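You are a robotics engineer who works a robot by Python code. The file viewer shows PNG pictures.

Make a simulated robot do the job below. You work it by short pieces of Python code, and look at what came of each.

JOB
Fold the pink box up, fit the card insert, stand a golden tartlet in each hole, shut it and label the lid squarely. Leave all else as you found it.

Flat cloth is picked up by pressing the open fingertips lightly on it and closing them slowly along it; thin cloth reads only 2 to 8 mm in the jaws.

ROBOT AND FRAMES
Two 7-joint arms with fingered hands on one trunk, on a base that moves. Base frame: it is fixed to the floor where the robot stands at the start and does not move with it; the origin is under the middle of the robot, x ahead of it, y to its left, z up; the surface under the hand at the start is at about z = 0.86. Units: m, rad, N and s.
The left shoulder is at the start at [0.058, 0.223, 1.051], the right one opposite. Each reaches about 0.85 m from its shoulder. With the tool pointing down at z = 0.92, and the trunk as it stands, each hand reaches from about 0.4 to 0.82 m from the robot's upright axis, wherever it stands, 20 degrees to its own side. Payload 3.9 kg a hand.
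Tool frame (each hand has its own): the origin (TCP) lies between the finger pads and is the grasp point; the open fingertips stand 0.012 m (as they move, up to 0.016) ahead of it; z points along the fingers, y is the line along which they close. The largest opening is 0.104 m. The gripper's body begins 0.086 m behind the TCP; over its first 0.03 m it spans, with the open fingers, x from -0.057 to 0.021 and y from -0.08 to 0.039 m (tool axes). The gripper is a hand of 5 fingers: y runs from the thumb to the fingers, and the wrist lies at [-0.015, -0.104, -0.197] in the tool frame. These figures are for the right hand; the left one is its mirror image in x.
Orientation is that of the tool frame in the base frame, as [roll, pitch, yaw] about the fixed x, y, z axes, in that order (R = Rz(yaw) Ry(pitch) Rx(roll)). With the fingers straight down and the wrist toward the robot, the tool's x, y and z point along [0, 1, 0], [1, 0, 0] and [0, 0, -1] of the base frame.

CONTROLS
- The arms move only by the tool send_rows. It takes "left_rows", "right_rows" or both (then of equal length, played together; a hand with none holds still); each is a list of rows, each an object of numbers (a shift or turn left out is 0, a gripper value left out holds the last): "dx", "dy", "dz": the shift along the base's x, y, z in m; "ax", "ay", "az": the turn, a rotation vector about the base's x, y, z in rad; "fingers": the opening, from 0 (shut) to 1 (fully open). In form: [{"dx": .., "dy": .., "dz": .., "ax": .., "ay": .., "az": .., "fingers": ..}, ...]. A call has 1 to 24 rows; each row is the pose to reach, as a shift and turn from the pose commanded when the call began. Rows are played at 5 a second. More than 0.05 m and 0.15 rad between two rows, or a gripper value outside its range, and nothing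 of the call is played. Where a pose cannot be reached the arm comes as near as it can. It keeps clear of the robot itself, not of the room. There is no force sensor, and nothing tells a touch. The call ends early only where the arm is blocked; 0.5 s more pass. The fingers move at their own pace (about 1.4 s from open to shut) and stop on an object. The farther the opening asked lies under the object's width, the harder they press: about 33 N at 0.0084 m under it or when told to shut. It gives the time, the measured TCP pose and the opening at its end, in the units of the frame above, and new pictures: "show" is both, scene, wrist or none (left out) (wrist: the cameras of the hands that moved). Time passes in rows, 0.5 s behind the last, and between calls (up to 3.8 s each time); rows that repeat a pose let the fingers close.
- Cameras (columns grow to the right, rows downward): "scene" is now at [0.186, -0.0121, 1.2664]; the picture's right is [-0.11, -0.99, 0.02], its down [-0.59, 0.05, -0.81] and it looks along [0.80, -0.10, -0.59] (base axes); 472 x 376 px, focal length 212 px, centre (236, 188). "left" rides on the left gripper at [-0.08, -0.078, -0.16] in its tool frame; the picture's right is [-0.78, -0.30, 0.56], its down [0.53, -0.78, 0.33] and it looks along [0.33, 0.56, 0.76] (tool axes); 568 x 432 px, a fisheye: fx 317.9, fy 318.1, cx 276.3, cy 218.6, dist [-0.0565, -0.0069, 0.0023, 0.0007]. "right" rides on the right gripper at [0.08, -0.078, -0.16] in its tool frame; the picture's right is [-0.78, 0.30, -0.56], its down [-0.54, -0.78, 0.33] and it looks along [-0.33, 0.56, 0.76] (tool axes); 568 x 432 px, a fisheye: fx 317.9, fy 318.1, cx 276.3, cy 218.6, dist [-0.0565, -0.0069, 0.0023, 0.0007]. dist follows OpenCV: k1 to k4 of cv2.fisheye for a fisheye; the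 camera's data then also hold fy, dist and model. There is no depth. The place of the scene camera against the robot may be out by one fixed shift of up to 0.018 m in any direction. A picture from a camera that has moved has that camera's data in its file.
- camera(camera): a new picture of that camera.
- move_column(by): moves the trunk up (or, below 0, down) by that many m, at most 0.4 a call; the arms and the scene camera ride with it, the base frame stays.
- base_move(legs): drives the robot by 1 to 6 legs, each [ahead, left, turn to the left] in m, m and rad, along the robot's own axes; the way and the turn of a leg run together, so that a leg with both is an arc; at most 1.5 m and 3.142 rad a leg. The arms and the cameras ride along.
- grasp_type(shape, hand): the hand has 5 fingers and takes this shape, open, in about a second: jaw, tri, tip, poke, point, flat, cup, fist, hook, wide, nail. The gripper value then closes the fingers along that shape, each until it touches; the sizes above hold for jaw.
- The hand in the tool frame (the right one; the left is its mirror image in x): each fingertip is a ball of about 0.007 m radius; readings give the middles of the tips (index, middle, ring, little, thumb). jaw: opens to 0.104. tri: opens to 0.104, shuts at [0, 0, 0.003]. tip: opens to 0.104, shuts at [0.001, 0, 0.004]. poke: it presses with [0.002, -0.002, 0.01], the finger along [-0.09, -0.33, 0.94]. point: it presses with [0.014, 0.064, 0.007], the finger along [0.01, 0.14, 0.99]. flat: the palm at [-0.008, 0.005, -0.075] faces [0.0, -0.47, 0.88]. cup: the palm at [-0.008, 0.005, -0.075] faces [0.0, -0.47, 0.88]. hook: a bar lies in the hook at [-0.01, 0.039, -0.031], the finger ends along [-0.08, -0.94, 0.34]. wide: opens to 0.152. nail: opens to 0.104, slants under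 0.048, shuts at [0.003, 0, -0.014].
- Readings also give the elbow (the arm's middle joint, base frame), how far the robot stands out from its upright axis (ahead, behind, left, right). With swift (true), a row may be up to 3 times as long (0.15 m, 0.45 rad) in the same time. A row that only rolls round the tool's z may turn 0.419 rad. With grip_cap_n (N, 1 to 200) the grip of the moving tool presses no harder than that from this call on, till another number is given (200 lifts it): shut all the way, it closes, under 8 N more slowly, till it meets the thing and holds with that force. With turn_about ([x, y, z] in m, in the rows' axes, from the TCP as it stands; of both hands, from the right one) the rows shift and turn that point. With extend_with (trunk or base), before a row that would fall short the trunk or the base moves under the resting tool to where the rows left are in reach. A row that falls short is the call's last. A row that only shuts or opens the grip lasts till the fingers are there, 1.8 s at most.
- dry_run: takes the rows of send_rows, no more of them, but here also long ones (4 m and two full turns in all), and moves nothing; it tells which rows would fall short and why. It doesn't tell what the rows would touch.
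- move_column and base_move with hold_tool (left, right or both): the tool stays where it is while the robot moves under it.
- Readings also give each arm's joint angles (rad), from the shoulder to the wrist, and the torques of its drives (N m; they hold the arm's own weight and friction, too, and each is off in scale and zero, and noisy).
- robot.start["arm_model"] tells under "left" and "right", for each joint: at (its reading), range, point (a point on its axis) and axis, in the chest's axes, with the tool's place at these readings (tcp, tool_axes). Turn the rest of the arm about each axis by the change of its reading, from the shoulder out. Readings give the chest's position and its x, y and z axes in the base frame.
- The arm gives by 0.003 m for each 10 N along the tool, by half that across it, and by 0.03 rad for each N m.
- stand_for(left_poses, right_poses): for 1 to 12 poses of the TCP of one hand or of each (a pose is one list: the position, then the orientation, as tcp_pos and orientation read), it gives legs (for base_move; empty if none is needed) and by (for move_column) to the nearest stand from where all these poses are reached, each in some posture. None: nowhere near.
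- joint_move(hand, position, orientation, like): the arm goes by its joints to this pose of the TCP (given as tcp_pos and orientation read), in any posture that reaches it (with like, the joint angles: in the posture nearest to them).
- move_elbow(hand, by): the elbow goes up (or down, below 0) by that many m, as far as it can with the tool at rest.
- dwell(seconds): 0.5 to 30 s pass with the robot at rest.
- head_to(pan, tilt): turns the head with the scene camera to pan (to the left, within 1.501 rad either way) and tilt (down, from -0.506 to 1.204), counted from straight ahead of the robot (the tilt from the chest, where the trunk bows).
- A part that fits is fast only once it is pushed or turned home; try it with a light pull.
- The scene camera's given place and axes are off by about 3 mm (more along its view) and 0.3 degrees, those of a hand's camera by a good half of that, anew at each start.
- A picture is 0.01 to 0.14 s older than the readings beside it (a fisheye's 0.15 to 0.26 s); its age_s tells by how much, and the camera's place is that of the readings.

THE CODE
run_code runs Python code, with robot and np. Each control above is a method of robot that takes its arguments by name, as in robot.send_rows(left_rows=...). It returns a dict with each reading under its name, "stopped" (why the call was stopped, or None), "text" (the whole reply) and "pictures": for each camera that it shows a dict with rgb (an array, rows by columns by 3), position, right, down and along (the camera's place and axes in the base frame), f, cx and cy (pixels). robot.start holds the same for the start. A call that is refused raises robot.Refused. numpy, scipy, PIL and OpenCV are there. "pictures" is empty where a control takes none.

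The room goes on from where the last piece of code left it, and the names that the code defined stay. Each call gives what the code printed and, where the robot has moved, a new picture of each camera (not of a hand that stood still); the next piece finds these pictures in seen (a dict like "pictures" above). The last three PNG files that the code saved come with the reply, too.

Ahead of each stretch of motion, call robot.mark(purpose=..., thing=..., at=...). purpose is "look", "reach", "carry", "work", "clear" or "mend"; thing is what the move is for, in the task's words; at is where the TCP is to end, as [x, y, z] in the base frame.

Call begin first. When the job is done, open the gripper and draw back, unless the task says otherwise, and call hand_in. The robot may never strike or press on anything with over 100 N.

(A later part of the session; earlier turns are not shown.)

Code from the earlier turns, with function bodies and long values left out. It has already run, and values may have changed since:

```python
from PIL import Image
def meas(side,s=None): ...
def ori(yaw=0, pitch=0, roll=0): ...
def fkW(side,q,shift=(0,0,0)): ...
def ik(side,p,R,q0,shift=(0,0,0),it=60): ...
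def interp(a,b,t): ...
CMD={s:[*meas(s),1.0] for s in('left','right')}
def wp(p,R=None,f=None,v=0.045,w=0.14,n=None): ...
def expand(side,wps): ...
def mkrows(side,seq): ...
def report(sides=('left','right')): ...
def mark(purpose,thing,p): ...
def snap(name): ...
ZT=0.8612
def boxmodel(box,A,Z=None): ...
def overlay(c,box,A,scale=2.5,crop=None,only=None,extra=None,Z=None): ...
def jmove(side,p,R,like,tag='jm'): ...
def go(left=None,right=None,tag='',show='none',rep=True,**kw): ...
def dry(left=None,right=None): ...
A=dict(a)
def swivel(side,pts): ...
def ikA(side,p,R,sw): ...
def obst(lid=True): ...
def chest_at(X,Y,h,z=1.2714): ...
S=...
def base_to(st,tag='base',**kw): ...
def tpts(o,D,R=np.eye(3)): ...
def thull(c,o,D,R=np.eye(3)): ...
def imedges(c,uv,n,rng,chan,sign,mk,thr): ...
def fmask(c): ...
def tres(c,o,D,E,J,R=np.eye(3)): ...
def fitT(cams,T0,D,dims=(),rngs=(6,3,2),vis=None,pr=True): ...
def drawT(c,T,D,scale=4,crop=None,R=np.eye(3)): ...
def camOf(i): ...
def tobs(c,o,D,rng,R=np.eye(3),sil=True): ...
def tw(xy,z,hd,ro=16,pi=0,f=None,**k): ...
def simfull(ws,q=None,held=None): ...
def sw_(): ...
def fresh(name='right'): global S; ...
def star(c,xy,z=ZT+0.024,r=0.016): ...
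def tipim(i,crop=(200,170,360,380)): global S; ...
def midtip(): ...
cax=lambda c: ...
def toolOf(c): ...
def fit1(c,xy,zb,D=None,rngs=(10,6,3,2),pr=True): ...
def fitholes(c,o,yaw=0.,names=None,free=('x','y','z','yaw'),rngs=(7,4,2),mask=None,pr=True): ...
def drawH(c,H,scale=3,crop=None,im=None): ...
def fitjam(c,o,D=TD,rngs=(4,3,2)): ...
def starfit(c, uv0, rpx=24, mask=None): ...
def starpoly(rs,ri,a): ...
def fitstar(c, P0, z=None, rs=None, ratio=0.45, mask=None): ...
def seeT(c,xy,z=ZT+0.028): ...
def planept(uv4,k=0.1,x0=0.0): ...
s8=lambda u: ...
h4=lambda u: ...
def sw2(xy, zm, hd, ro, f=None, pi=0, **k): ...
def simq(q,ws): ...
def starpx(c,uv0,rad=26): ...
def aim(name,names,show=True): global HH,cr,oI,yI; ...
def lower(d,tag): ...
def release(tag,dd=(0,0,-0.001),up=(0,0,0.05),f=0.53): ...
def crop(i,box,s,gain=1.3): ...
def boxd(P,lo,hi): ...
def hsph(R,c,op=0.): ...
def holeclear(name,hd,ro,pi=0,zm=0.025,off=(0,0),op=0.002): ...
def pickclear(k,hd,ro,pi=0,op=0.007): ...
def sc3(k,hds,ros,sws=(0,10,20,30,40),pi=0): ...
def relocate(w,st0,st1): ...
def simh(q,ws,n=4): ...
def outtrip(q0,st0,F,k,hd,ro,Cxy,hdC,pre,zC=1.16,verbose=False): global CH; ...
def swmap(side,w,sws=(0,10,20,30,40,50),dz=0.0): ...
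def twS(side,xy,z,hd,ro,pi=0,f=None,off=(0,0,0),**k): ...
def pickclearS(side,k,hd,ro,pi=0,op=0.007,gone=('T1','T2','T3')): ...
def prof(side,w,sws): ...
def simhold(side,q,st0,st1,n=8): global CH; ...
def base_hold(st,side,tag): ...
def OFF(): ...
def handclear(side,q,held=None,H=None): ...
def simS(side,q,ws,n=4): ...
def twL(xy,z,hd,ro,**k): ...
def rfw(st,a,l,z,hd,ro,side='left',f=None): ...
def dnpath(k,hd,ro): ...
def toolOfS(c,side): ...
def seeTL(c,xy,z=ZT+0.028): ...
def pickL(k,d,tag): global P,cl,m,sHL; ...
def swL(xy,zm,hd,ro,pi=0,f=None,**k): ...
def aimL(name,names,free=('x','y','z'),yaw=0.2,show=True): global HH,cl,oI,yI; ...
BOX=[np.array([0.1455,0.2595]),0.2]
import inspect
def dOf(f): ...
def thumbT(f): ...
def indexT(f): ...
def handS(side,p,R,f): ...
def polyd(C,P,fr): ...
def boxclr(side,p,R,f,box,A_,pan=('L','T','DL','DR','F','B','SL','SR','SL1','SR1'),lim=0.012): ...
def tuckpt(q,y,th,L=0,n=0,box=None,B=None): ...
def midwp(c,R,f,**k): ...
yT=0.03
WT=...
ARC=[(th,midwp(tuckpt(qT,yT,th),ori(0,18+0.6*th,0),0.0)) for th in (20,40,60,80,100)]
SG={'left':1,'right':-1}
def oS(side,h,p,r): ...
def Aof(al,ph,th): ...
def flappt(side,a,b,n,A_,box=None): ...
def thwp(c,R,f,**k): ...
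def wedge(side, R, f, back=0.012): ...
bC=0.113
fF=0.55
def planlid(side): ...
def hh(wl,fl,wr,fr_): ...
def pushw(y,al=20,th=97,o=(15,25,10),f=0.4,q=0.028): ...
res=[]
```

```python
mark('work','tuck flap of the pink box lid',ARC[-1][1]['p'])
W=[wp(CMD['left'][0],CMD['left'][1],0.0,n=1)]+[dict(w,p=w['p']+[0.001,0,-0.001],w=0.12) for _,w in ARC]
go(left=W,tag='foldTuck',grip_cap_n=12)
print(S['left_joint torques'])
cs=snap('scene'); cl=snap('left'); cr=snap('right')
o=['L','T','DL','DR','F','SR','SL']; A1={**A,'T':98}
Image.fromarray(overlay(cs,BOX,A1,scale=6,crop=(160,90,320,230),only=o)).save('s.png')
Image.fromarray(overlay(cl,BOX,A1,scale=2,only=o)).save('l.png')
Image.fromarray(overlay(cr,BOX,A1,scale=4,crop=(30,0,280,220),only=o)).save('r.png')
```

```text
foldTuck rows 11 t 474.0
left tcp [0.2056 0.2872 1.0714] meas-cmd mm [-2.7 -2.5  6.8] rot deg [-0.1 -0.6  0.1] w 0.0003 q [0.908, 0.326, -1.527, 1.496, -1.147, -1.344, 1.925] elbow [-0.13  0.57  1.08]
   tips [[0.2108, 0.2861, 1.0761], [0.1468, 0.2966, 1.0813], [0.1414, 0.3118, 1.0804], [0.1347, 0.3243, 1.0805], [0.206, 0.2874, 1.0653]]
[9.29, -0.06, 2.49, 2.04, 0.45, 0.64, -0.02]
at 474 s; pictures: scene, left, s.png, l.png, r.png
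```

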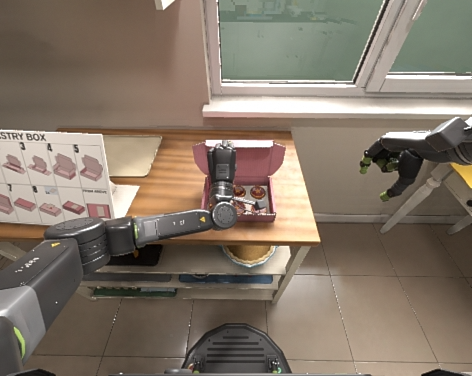

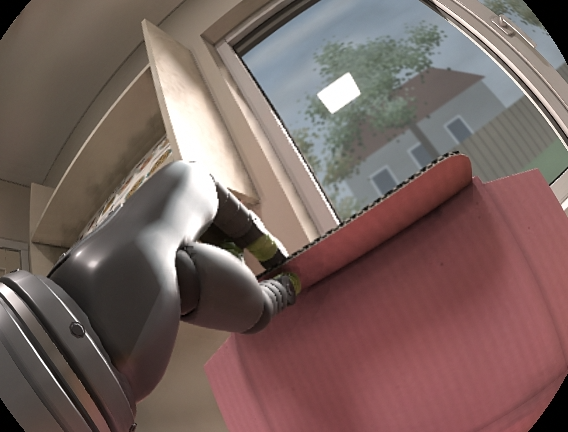

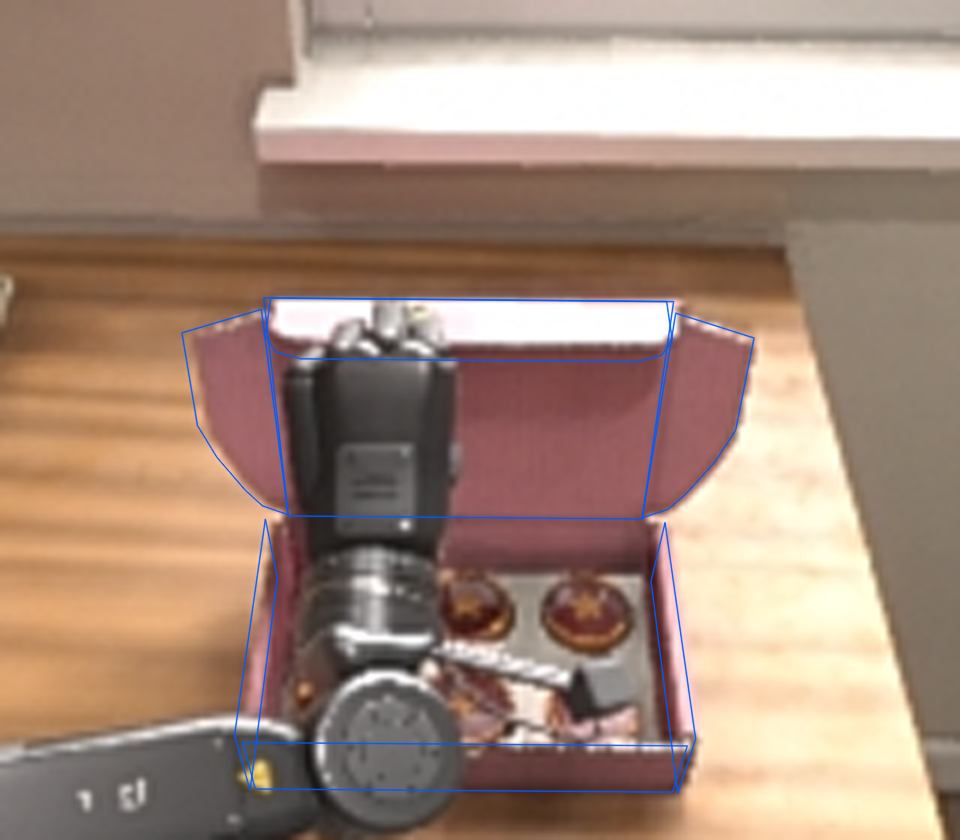

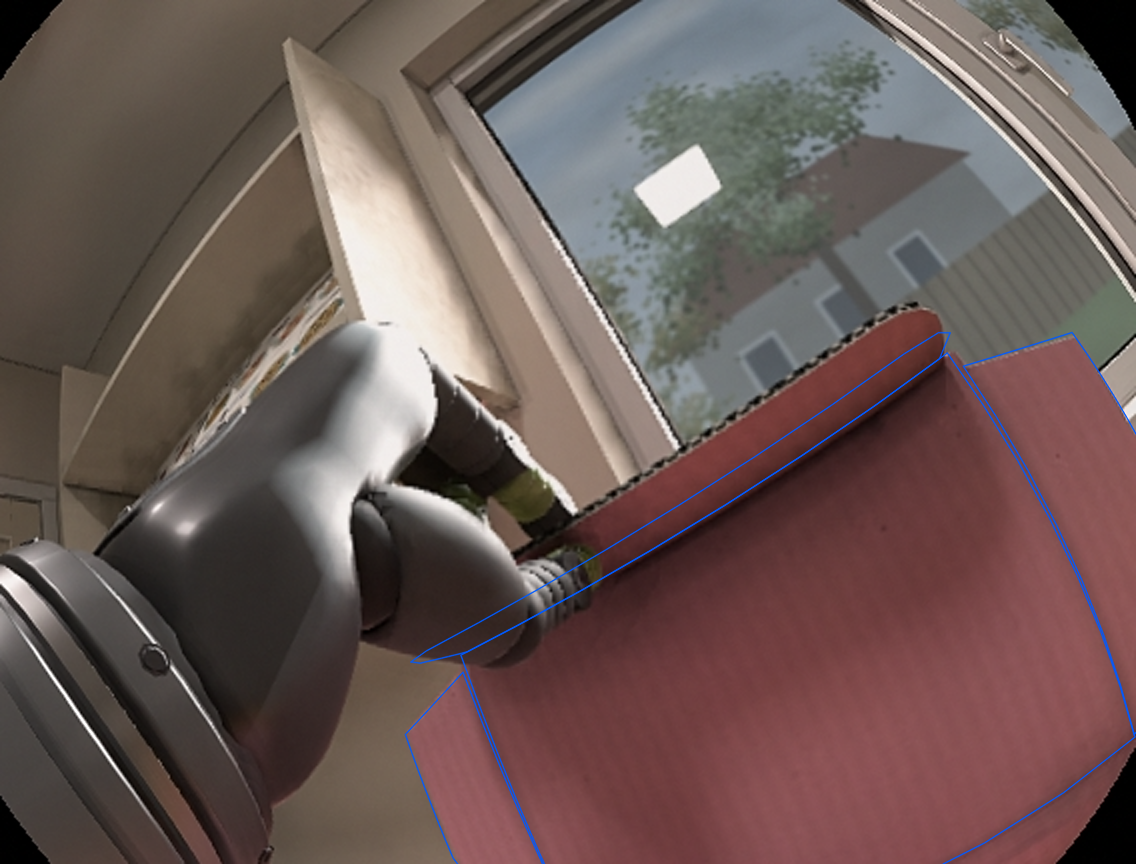

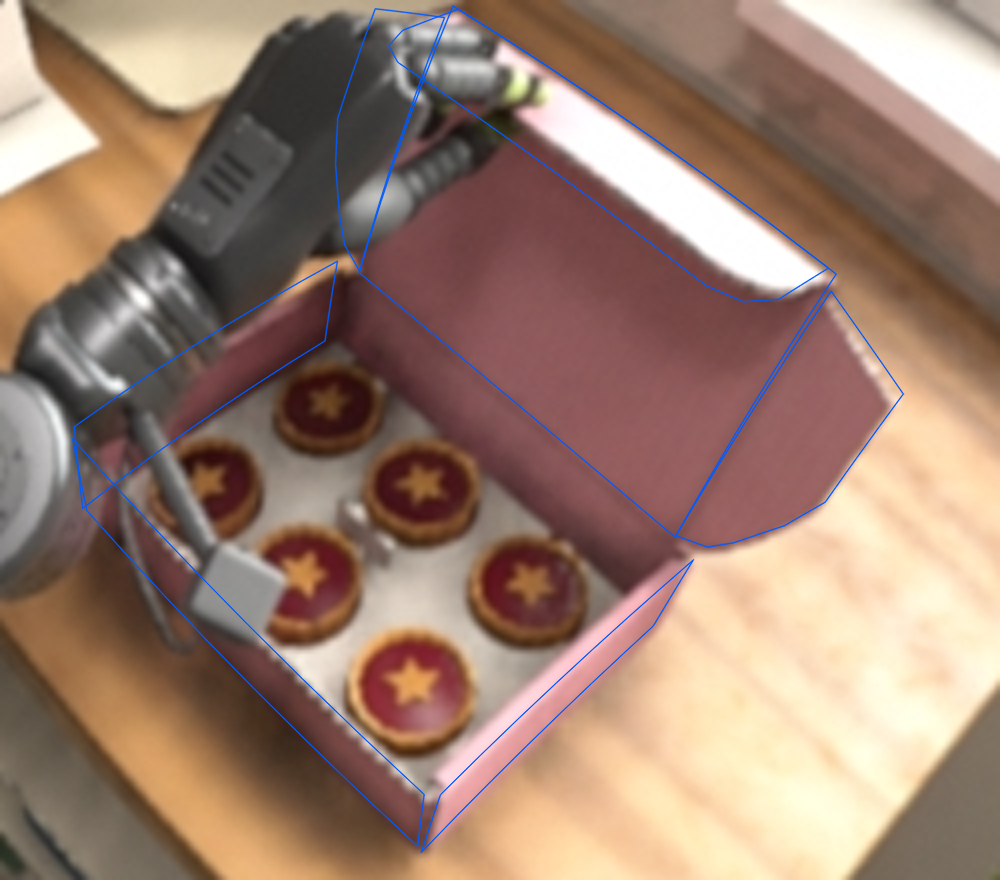

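```python
ARC2=[midwp(tuckpt(0.033,yT,th)+[0.001,0,-0.001],ori(0,p,0),0.0) for th,p in((114,80),(127,82))]
for w in ARC2: print(w['p'].round(3),boxclr('left',w['p']+[0,0,0.005],w['R'],0.02,BOX,{**A,'T':110},lim=0.04))
A2={**A,'T':58}
Rq={s:oS(s,20,45,25) for s in SG}
ready={s:thwp(flappt(s,0.058,bC,-0.017,A2),Rq[s],fF) for s in SG}
print({s:ready[s]['p'].round(3) for s in SG})
p0=ARC2[-1]['p']
REL=[wp(p0+[-0.002,0,0.008],ori(0,80,0),0.18,n=1),wp(p0+[-0.008,0,0.016],ori(0,77,0),0.34,n=1),wp(p0+[-0.025,0.003,0.024],ori(0,73,-2),0.48,n=1),wp(p0+[-0.05,0.02,0.028],ori(-2,68,-5),fF,n=1),
     wp([0.155,0.39,1.075],ori(-10,55,-16),fF,v=0.04),wp([0.19,0.45,1.062],ori(-16,48,-22),fF,v=0.04),wp(ready['left']['p']+[-0.03,0.025,0.003],Rq['left'],fF,v=0.04),dict(ready['left'],v=0.025)]
for x in expand('left',ARC2+REL)[2:]: print(x[0].round(3),round(x[2],2),boxclr('left',*x,BOX,A2,lim=0.02))
OB=obst(False)
print(simS('left',S['left_joint angles'],ARC2+REL))
dry(left=ARC2+REL)
Wr=planlid('right')[:-1]
t=robot.dry_run(right_rows=mkrows('right',[(x[0],x[1],CMD['right'][2]) for x in expand('right',[dict(k,v=9,w=1.0,n=1) for k in Wr])]))['text']; print(t)
for sw in(-35,-25,-15,-5): print(sw,[(round(m,2),q.round(2)) for m,q in ikA('right',ready['right']['p'],ready['right']['R'],sw)[:2]])
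```

```text
[0.208 0.29  1.056] {'idx-L': 20.8, 'th-L': 20.7, 'idx-T': 0.6, 'th-T': -2.8, 'curl-T': 14.1}
[0.211 0.29  1.05 ] {'idx-L': 17.3, 'th-L': 16.6, 'idx-T': -6.7, 'th-T': 4.7, 'curl-T': 7.5, 'body-F': 37.0}
{'left': array([0.281, 0.429, 1.052]), 'right': array([0.282, 0.091, 1.052])}
[0.209 0.29  1.058] 0.18 {'idx-L': 18.8, 'th-L': 19.9, 'idx-T': -0.8, 'curl-T': 9.6}
[0.203 0.29  1.066] 0.34 {'idx-T': -7.3, 'curl-T': 13.2}
[0.186 0.293 1.074] 0.48 {'idx-T': 1.1}
[0.161 0.31  1.078] 0.55 {}
[0.159 0.336 1.077] 0.55 {'idx-T': 19.9}
[0.157 0.363 1.076] 0.55 {}
[0.155 0.39  1.075] 0.55 {}
[0.172 0.42  1.068] 0.55 {}
[0.19  0.45  1.062] 0.55 {}
[0.22  0.452 1.058] 0.55 {}
[0.251 0.454 1.055] 0.55 {}
[0.266 0.442 1.053] 0.55 {'th-DL': 14.9}
[0.281 0.429 1.052] 0.55 {'th-DL': 6.7}
(array([ 1.0815,  0.7592, -1.3425,  1.3941, -0.5397, -0.2013,  2.2569]), {'card': 0.059}, 0.49, 0.0, -0.2, -7)
left every row is in reach
right hand would fall short: row 1, 2, 3, 4, 5, 6 (row 1: joint 1, 7 at its end (1 is at the shoulder); short by 0.055 m and 0.157 rad; another posture of the arm reaches the last pose; with extend_with the robot looks for a place from which the rows are in reach)
right fingertips at the last pose, as now bent (base frame): [[0.591, -0.22, 0.969], [0.531, -0.224, 0.992], [0.522, -0.24, 0.996], [0.516, -0.25, 1.0], [0.531, -0.207, 0.935]]
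-35 [(1.03, array([ 0.72,  0.63, -0.72,  1.43,  0.6 , -0.25,  0.72])), (0.32, array([ 0.72,  0.63, -0.72,  1.43, -2.54,  0.25, -2.42]))]
-25 [(1.09, array([ 0.82,  0.71, -0.92,  1.43,  0.26, -0.2 ,  1.2 ])), (-0.02, array([ 0.82,  0.71, -0.92,  1.43, -2.88,  0.2 , -1.94]))]
-15 [(1.09, array([ 0.95,  0.76, -1.14,  1.43, -0.2 , -0.2 ,  1.81])), (-0.08, array([ 0.95,  0.76, -1.14,  1.43,  2.94,  0.2 , -1.33]))]
-5 [(0.69, array([ 1.1 ,  0.8 , -1.38,  1.43, -0.57, -0.24,  2.31])), (0.29, array([ 1.1 ,  0.8 , -1.38,  1.43,  2.57,  0.24, -0.83]))]
at 474 s; pictures: scene
```

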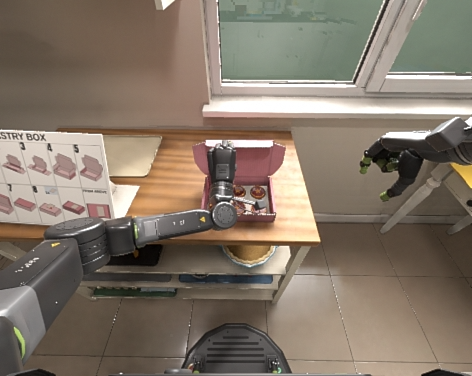

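```python
mark('work','tuck flap of the pink box lid',ARC2[-1]['p'])
go(left=[dict(w,n=1) for w in ARC2],tag='foldTuck2')
print(S['left_joint torques'])
cl0=snap('left'); cr0=snap('right')
preL=wp(ready['left']['p']+[-0.025,0.02,0.003],Rq['left'],fF,v=0.04)
mark('reach','left side flap of the lid',preL['p'])
go(left=REL[:6]+[preL],tag='relTuck',grip_cap_n=200)
cs=snap('scene'); cl=snap('left'); cr=snap('right')
o=['L','T','DL','DR','F','SR','SL']
Image.fromarray(np.hstack([overlay(cl0,BOX,{**A,'T':110},scale=2,crop=(200,100,568,400),only=o),overlay(cr0,BOX,{**A,'T':110},scale=3,crop=(80,0,280,200),only=o)])).save('s.png')
Image.fromarray(overlay(cl,BOX,A2,scale=2,only=o)).save('l.png')
Image.fromarray(overlay(cr,BOX,A2,scale=4,crop=(30,0,280,220),only=o)).save('r.png')
```

```text
foldTuck2 rows 2 t 474.9
left tcp [0.2076 0.2874 1.0571] meas-cmd mm [-3.5 -2.3  7.5] rot deg [-0.2 -0.8  0. ] w 0.0003 q [0.887, 0.291, -1.552, 1.379, -1.253, -1.375, 2.033] elbow [-0.13  0.56  1.08]
   tips [[0.2125, 0.2863, 1.0621], [0.1482, 0.2969, 1.0626], [0.1429, 0.3121, 1.0613], [0.1362, 0.3246, 1.0609], [0.2094, 0.2875, 1.0505]]
[9.19, -0.34, 2.28, 1.82, 0.52, 0.65, -0.1]
relTuck rows 11 t 477.6
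left tcp [0.2533 0.4494 1.0566] meas-cmd mm [-2.6  0.3  1.6] rot deg [-0.1  0.1  0.1] w 0.0577 q [1.051, 0.876, -1.326, 1.543, -0.489, -0.23, 2.213] elbow [-0.18  0.73  1.17]
   tips [[0.2837, 0.4485, 1.0768], [0.2266, 0.4821, 1.0807], [0.2245, 0.4987, 1.0764], [0.2235, 0.512, 1.0745], [0.2273, 0.4464, 1.0307]]
at 478 s; pictures: scene, left, s.png, l.png, r.png
```

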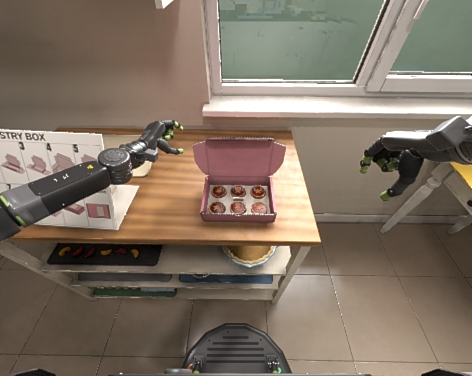

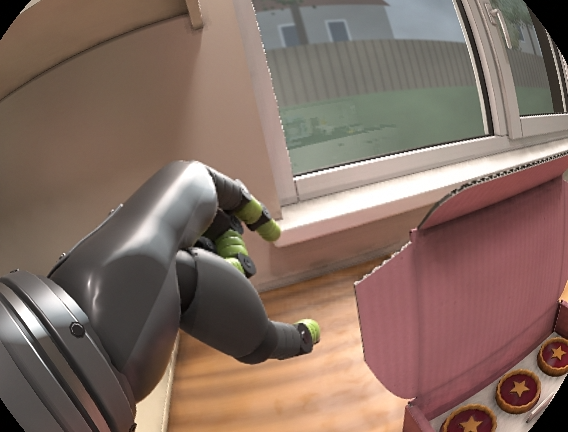

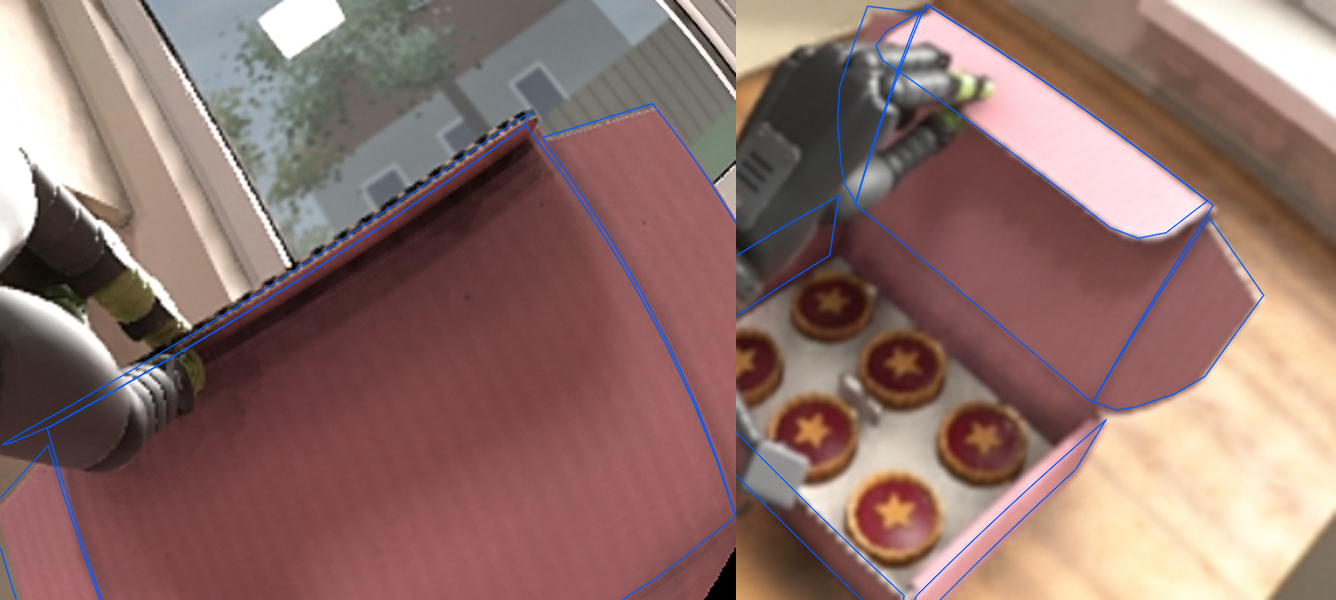

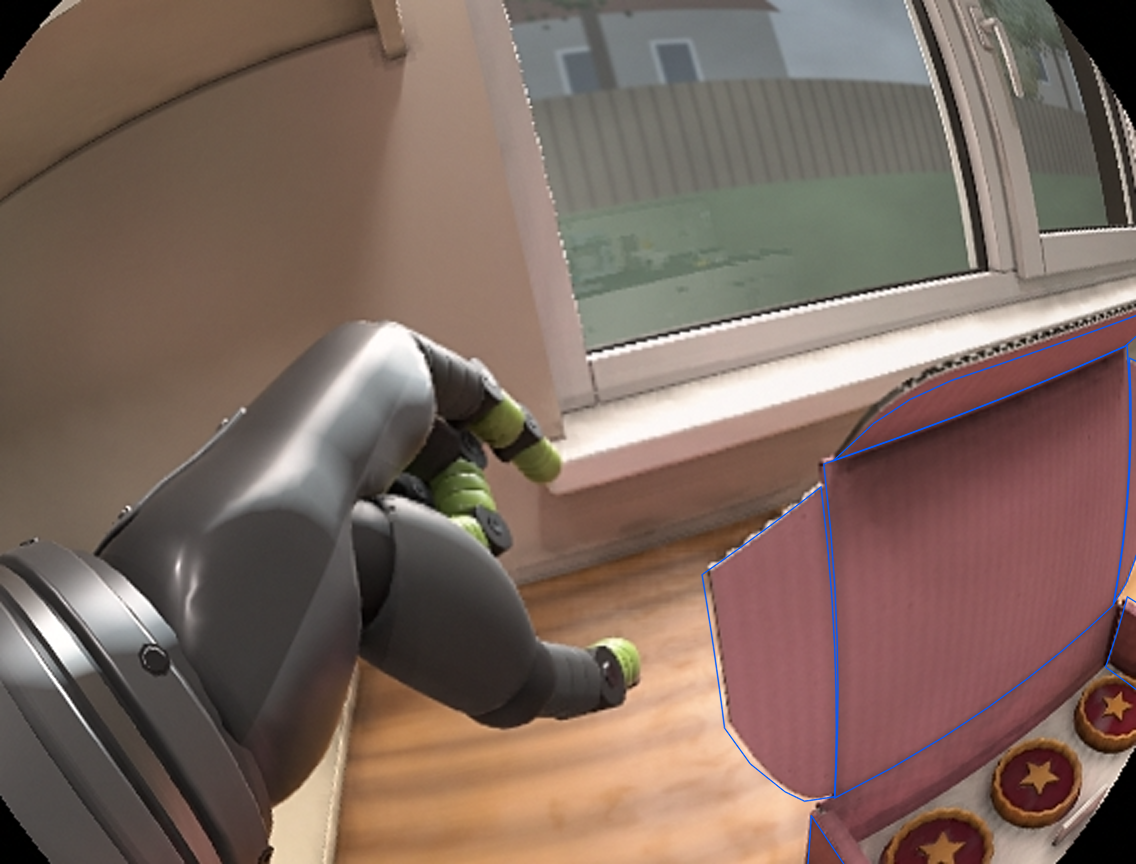

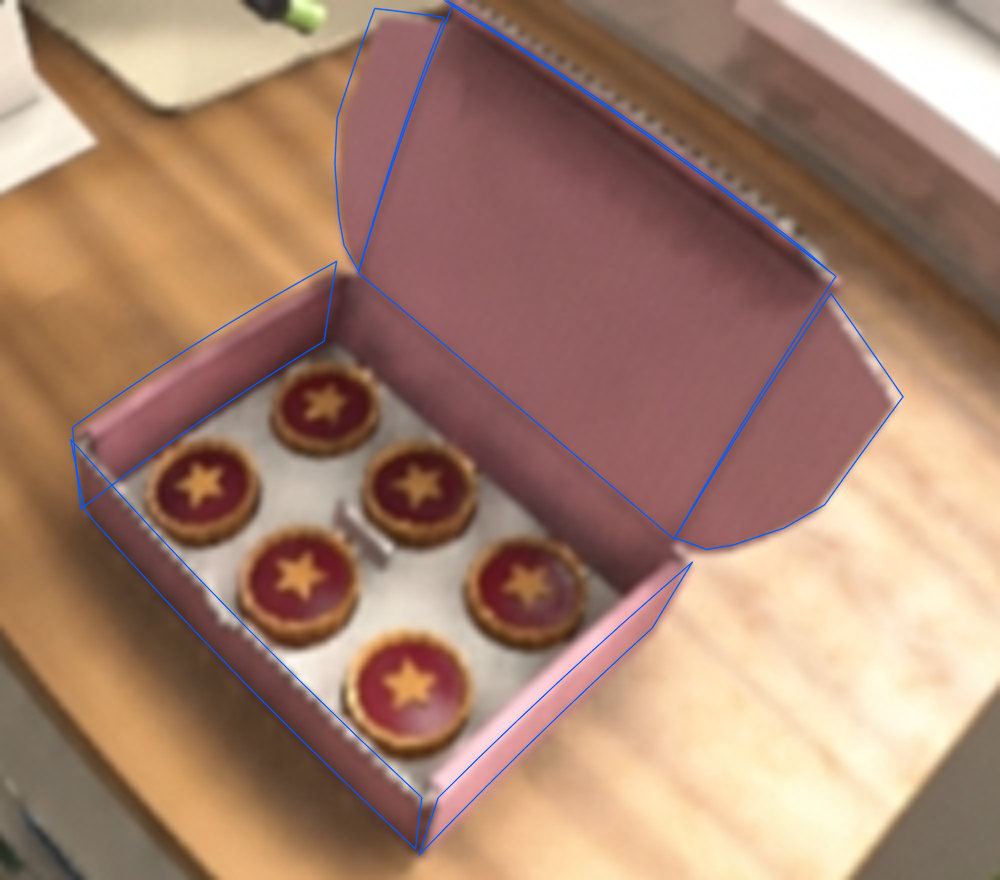

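```python
A['T']=51; A2=dict(A)
preR=wp(ready['right']['p']+[-0.025,-0.02,0.003],Rq['right'],fF,v=0.04)
qR=ikA('right',preR['p'],preR['R'],-15)[0][1]; print(qR.round(2))
q0=np.array(S['right_joint angles'])
for t in np.linspace(0,1,9):
    q=q0+(qR-q0)*t; p,R,pts,_=fkW('right',q); print(p.round(3),pts[3].round(2),boxclr('right',p,R,fF,BOX,A,lim=0.05))
q=np.array(S['left_joint angles'])
for w in planlid('left')[1:]:
    r=simS('left',q,[w]); q=r[0]; print(q.round(2),r[1:])
q=qR
for w in planlid('right')[1:-1]+[thwp(np.array([BOX[0][0]+0.098,BOX[0][1]-0.04,ZT+0.048]),oS('right',36,10,22),fF)]:
    r=simS('right',q,[w]); q=r[0]; print(q.round(2),r[1:])
print(S['right_width'],CMD['right'][2])
```

```text
[ 0.87  0.86 -1.06  1.56 -0.12 -0.21  1.72]
[-0.023 -0.009  1.165] [-0.34 -0.25  1.43] {}
[ 0.03  -0.051  1.178] [-0.36 -0.27  1.39] {}
[ 0.074 -0.091  1.177] [-0.36 -0.29  1.34] {}
[ 0.111 -0.117  1.164] [-0.35 -0.29  1.29] {}
[ 0.145 -0.125  1.142] [-0.33 -0.29  1.24] {}
[ 0.179 -0.108  1.115] [-0.3  -0.28  1.2 ] {}
[ 0.212 -0.068  1.09 ] [-0.27 -0.26  1.17] {}
[ 0.239 -0.007  1.069] [-0.23 -0.23  1.15] {}
[0.257 0.071 1.055] [-0.19 -0.2   1.14] {'th-DR': 23.0}
[ 1.08  0.77 -1.35  1.44 -0.48 -0.24  2.2 ] ({'card': 0.069}, 0.79, 0.0, -0.23, -7)
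[ 1.08  0.81 -1.44  1.72 -0.42 -0.49  2.14] ({'card': 0.09}, 0.79, 0.0, -0.31, -5)
[ 1.11  0.87 -1.52  1.81 -0.39 -0.47  2.06] ({}, 0.71, 0.0, -0.47, -1)
[ 1.18  0.88 -1.65  1.83 -0.34 -0.4   1.94] ({}, 0.68, 0.0, -0.4, 3)
[ 1.25  0.84 -1.81  1.77 -0.3  -0.32  1.83] ({}, 0.7, 0.0, -0.32, 9)
[ 1.25  0.5  -1.84  1.94 -0.02 -1.09  1.84] ({}, 0.57, 0.0, -0.52, 2)
[ 0.92  0.76 -1.1   1.47 -0.12 -0.23  1.7 ] ({}, 0.97, 0.0, -0.22, -17)
[ 0.8   0.78 -1.05  1.74 -0.19 -0.45  1.7 ] ({}, 0.77, 0.0, -0.29, -20)
[ 0.82  0.85 -1.15  1.83 -0.15 -0.44  1.64] ({}, 0.68, 0.0, -0.44, -15)
[ 0.9   0.9  -1.31  1.85 -0.07 -0.39  1.52] ({}, 0.66, 0.0, -0.39, -8)
[ 1.03  0.88 -1.52  1.8   0.02 -0.32  1.37] ({}, 0.67, 0.0, -0.32, -1)
[ 1.41  0.14 -2.24  0.57 -0.    0.53  2.27] ({}, 0.29, 0.0, 0.53, 36)
0.0559 0.53
at 478 s; pictures: none, as the robot has not moved
```

```python
mark('reach','right side flap of the lid',preR['p'])
jmove('right',preR['p'],preR['R'],qR,'toFlapR')
cs=snap('scene'); cl=snap('left'); cr=snap('right')
o=['L','T','DL','DR','F','SR','SL']
Image.fromarray(overlay(cs,BOX,A,scale=5,crop=(130,100,350,240),only=o)).save('s.png')
Image.fromarray(overlay(cl,BOX,A,scale=3.5,crop=(280,130,568,432),only=o)).save('l.png')
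Image.fromarray(overlay(cr,BOX,A,scale=3.5,crop=(0,130,288,432),only=o)).save('r.png')
report(); print(S['left_joint torques'],S['right_joint torques'])
```

```text
right tcp [0.2575 0.0702 1.0544] meas-cmd mm [ 0.4 -0.5 -0.6] rot deg [ 0.1  0.2 -0.1] w 0.0559 q [0.836, 0.853, -1.012, 1.567, -0.012, -0.218, 1.585] elbow [-0.19 -0.2   1.13]
   tips [[0.286, 0.0714, 1.0737], [0.2302, 0.0378, 1.0787], [0.2282, 0.0206, 1.0741], [0.2273, 0.0077, 1.0742], [0.2317, 0.0731, 1.0293]]
left tcp [0.2535 0.4493 1.0564] meas-cmd mm [-2.4  0.3  1.4] rot deg [-0.   0.1  0. ] w 0.0577 q [1.052, 0.878, -1.328, 1.548, -0.489, -0.237, 2.211] elbow [-0.18  0.73  1.17]
   tips [[0.2839, 0.4484, 1.0766], [0.2268, 0.4821, 1.0805], [0.2247, 0.4986, 1.0762], [0.2238, 0.5119, 1.0743], [0.2275, 0.4463, 1.0305]]
right tcp [0.2575 0.0702 1.0544] meas-cmd mm [ 0.4 -0.5 -0.6] rot deg [ 0.1  0.2 -0.1] w 0.0559 q [0.836, 0.853, -1.012, 1.567, -0.012, -0.218, 1.585] elbow [-0.19 -0.2   1.13]
   tips [[0.286, 0.0714, 1.0737], [0.2302, 0.0378, 1.0787], [0.2282, 0.0206, 1.0741], [0.2273, 0.0077, 1.0742], [0.2317, 0.0731, 1.0293]]
[14.39, 4.1, 7.7, 2.42, -0.36, -0.22, -0.07] [15.73, 5.36, 7.63, 2.01, -0.12, 0.45, 0.02]
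at 481 s; pictures: scene, right, s.png, l.png, r.png
```

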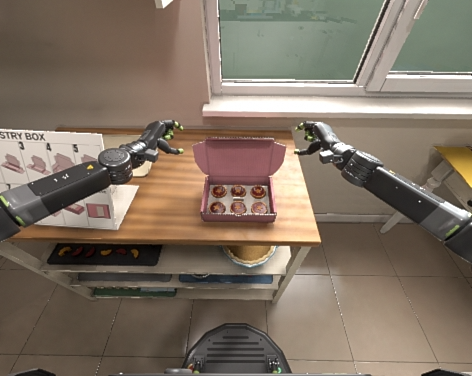

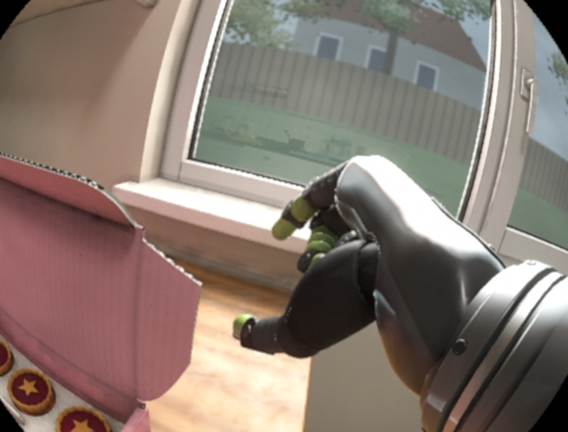

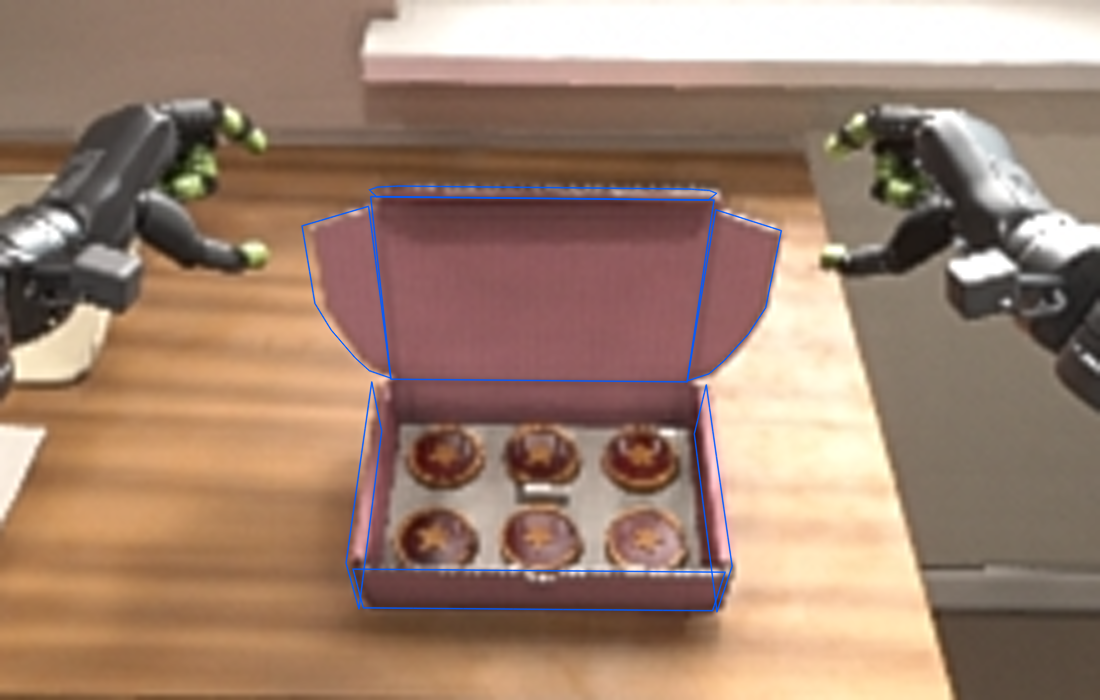

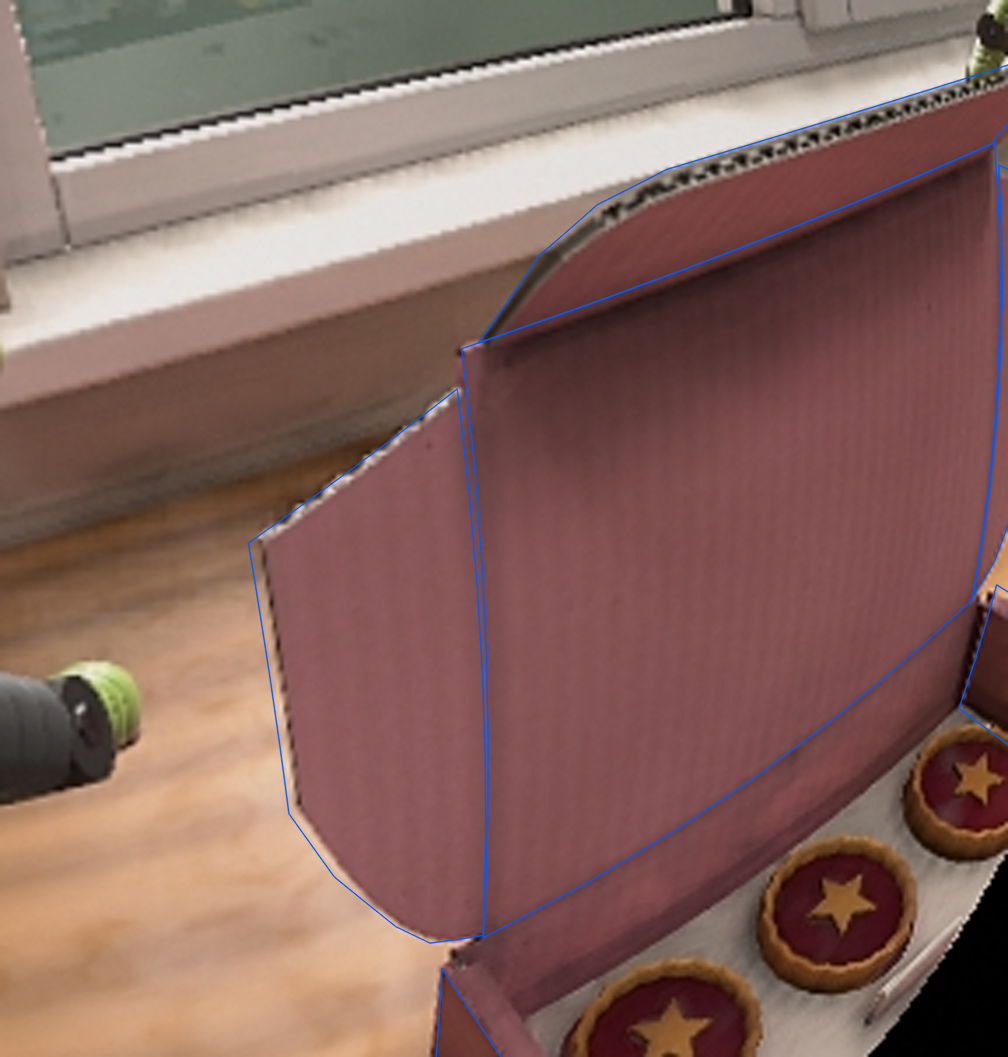

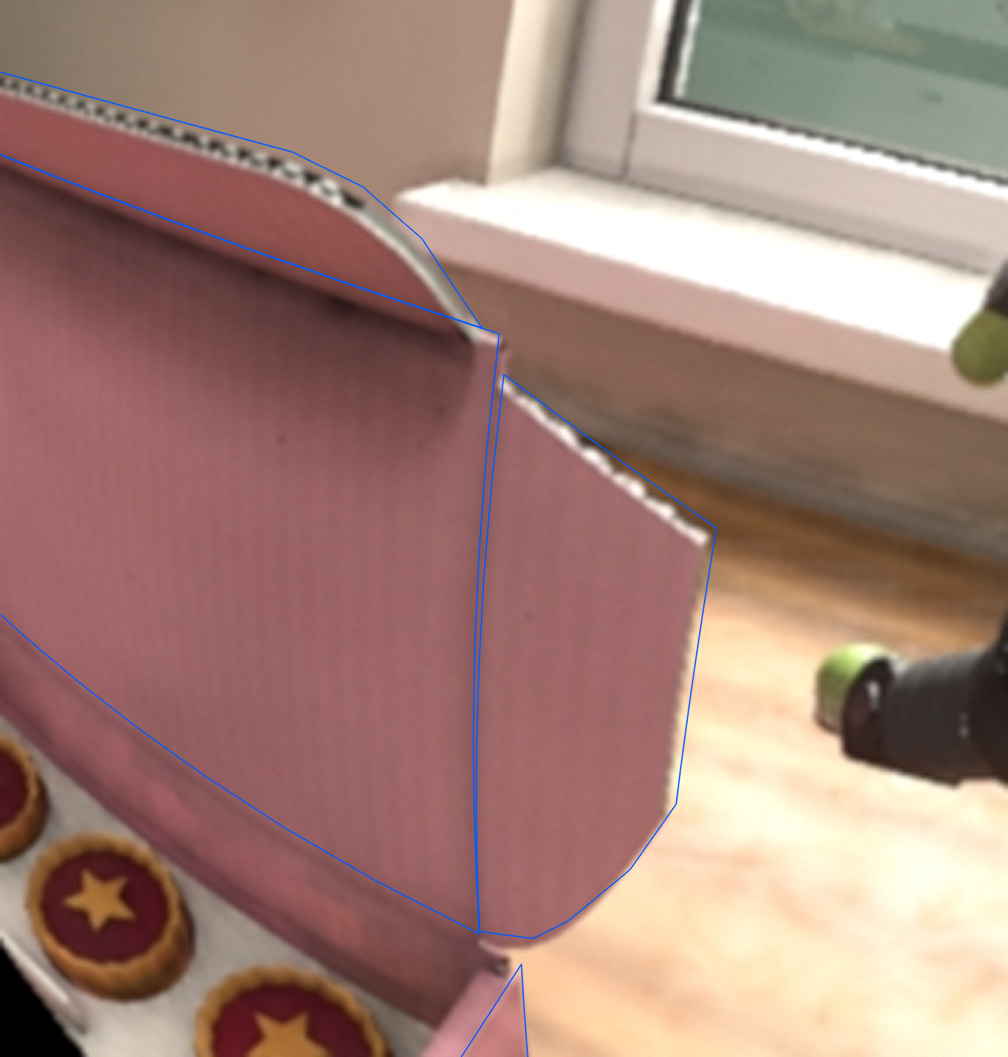

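```python
src=inspect.getsource(boxmodel).replace('(0.0463,0.068),(0.0463,0.13)','(0.0442,0.067),(0.0442,0.129)').replace('(0.038,0.045)','(0.037,0.045)').replace('(0.042,-0.098),(0.047,-0.085),(0.047,0.085),(0.042,0.098)','(0.040,-0.098),(0.045,-0.085),(0.045,0.085),(0.040,0.098)')
exec(src)
OF={'left':np.array([0.002,0,-0.001]),'right':np.zeros(3)}
def lidpt(side,al,ap,s,b=None,box=None):
    P,fr=boxmodel(box or BOX,Aof(al,0,0)); F=fr['L']; return F[0]+(b or bC)*F[1]+SG[side]*(0.1082+ap)*F[2]+s*F[3]
SQ=[(95,0.057,-0.017),(95,0.050,-0.017),(94.5,0.045,-0.012),(93,0.042,-0.006),(92,0.039,0.003),(91,0.033,0.016)]
WS={s:[thwp(lidpt(s,*k)+OF[s],Rq[s],fF,v=0.02) for k in SQ] for s in SG}
for s in SG: print([ (w['p']+Rq[s]@thumbT(fF)).round(4).tolist() for w in WS[s]])
mark('work','side flaps of the lid',WS['left'][-1]['p'])
go(left=WS['left'],right=WS['right'],tag='flaps1')
print(S['left_joint torques'],S['right_joint torques'])
def look(A_,lc=(200,100,568,432),rc=(0,100,368,432),sc=(150,110,330,235),o=('L','T','DL','DR','F','SR','SL'),box=None):
    global cs,cl,cr
    cs=snap('scene'); cl=snap('left'); cr=snap('right'); b=box or BOX
    Image.fromarray(overlay(cs,b,A_,scale=6,crop=sc,only=o)).save('s.png')
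    Image.fromarray(overlay(cl,b,A_,scale=3,crop=lc,only=o)).save('l.png')
    Image.fromarray(overlay(cr,b,A_,scale=3,crop=rc,only=o)).save('r.png')
look(Aof(91,38,51))
```

```text
[[0.2566, 0.4251, 1.0256], [0.2566, 0.4181, 1.0256], [0.2507, 0.4131, 1.0262], [0.2417, 0.41, 1.027], [0.2308, 0.407, 1.0275], [0.2158, 0.4009, 1.0278]]
[[0.2557, 0.0947, 1.0266], [0.2557, 0.1017, 1.0266], [0.2497, 0.1067, 1.0272], [0.2408, 0.1096, 1.028], [0.2298, 0.1126, 1.0285], [0.2148, 0.1185, 1.0288]]
flaps1 rows 7 t 483.1
left tcp [0.2404 0.4064 1.0552] meas-cmd mm [-1.8  2.5  2. ] rot deg [ 0.5 -0.   0.1] w 0.0568 q [1.107, 0.836, -1.435, 1.628, -0.459, -0.38, 2.199] elbow [-0.17  0.71  1.18]
   tips [[0.2708, 0.4053, 1.0755], [0.2136, 0.4389, 1.0796], [0.2115, 0.4555, 1.0754], [0.2105, 0.4688, 1.0736], [0.2145, 0.4072, 1.0294]]
right tcp [0.2415 0.1113 1.0526] meas-cmd mm [ 0.3 -4.3 -1.6] rot deg [-0.4  0.2  0. ] w 0.0563 q [0.803, 0.799, -1.004, 1.651, -0.082, -0.335, 1.599] elbow [-0.19 -0.18  1.12]
   tips [[0.2707, 0.1123, 1.0723], [0.2142, 0.079, 1.0772], [0.2122, 0.0617, 1.0726], [0.2115, 0.0488, 1.0729], [0.216, 0.1086, 1.026]]
[14.4, -1.67, 6.56, 5.19, -0.17, 1.0, 0.33] [15.47, -0.02, 5.19, 5.22, 0.3, 1.84, 0.27]
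at 483 s; pictures: scene, right, left, s.png, l.png, r.png
```

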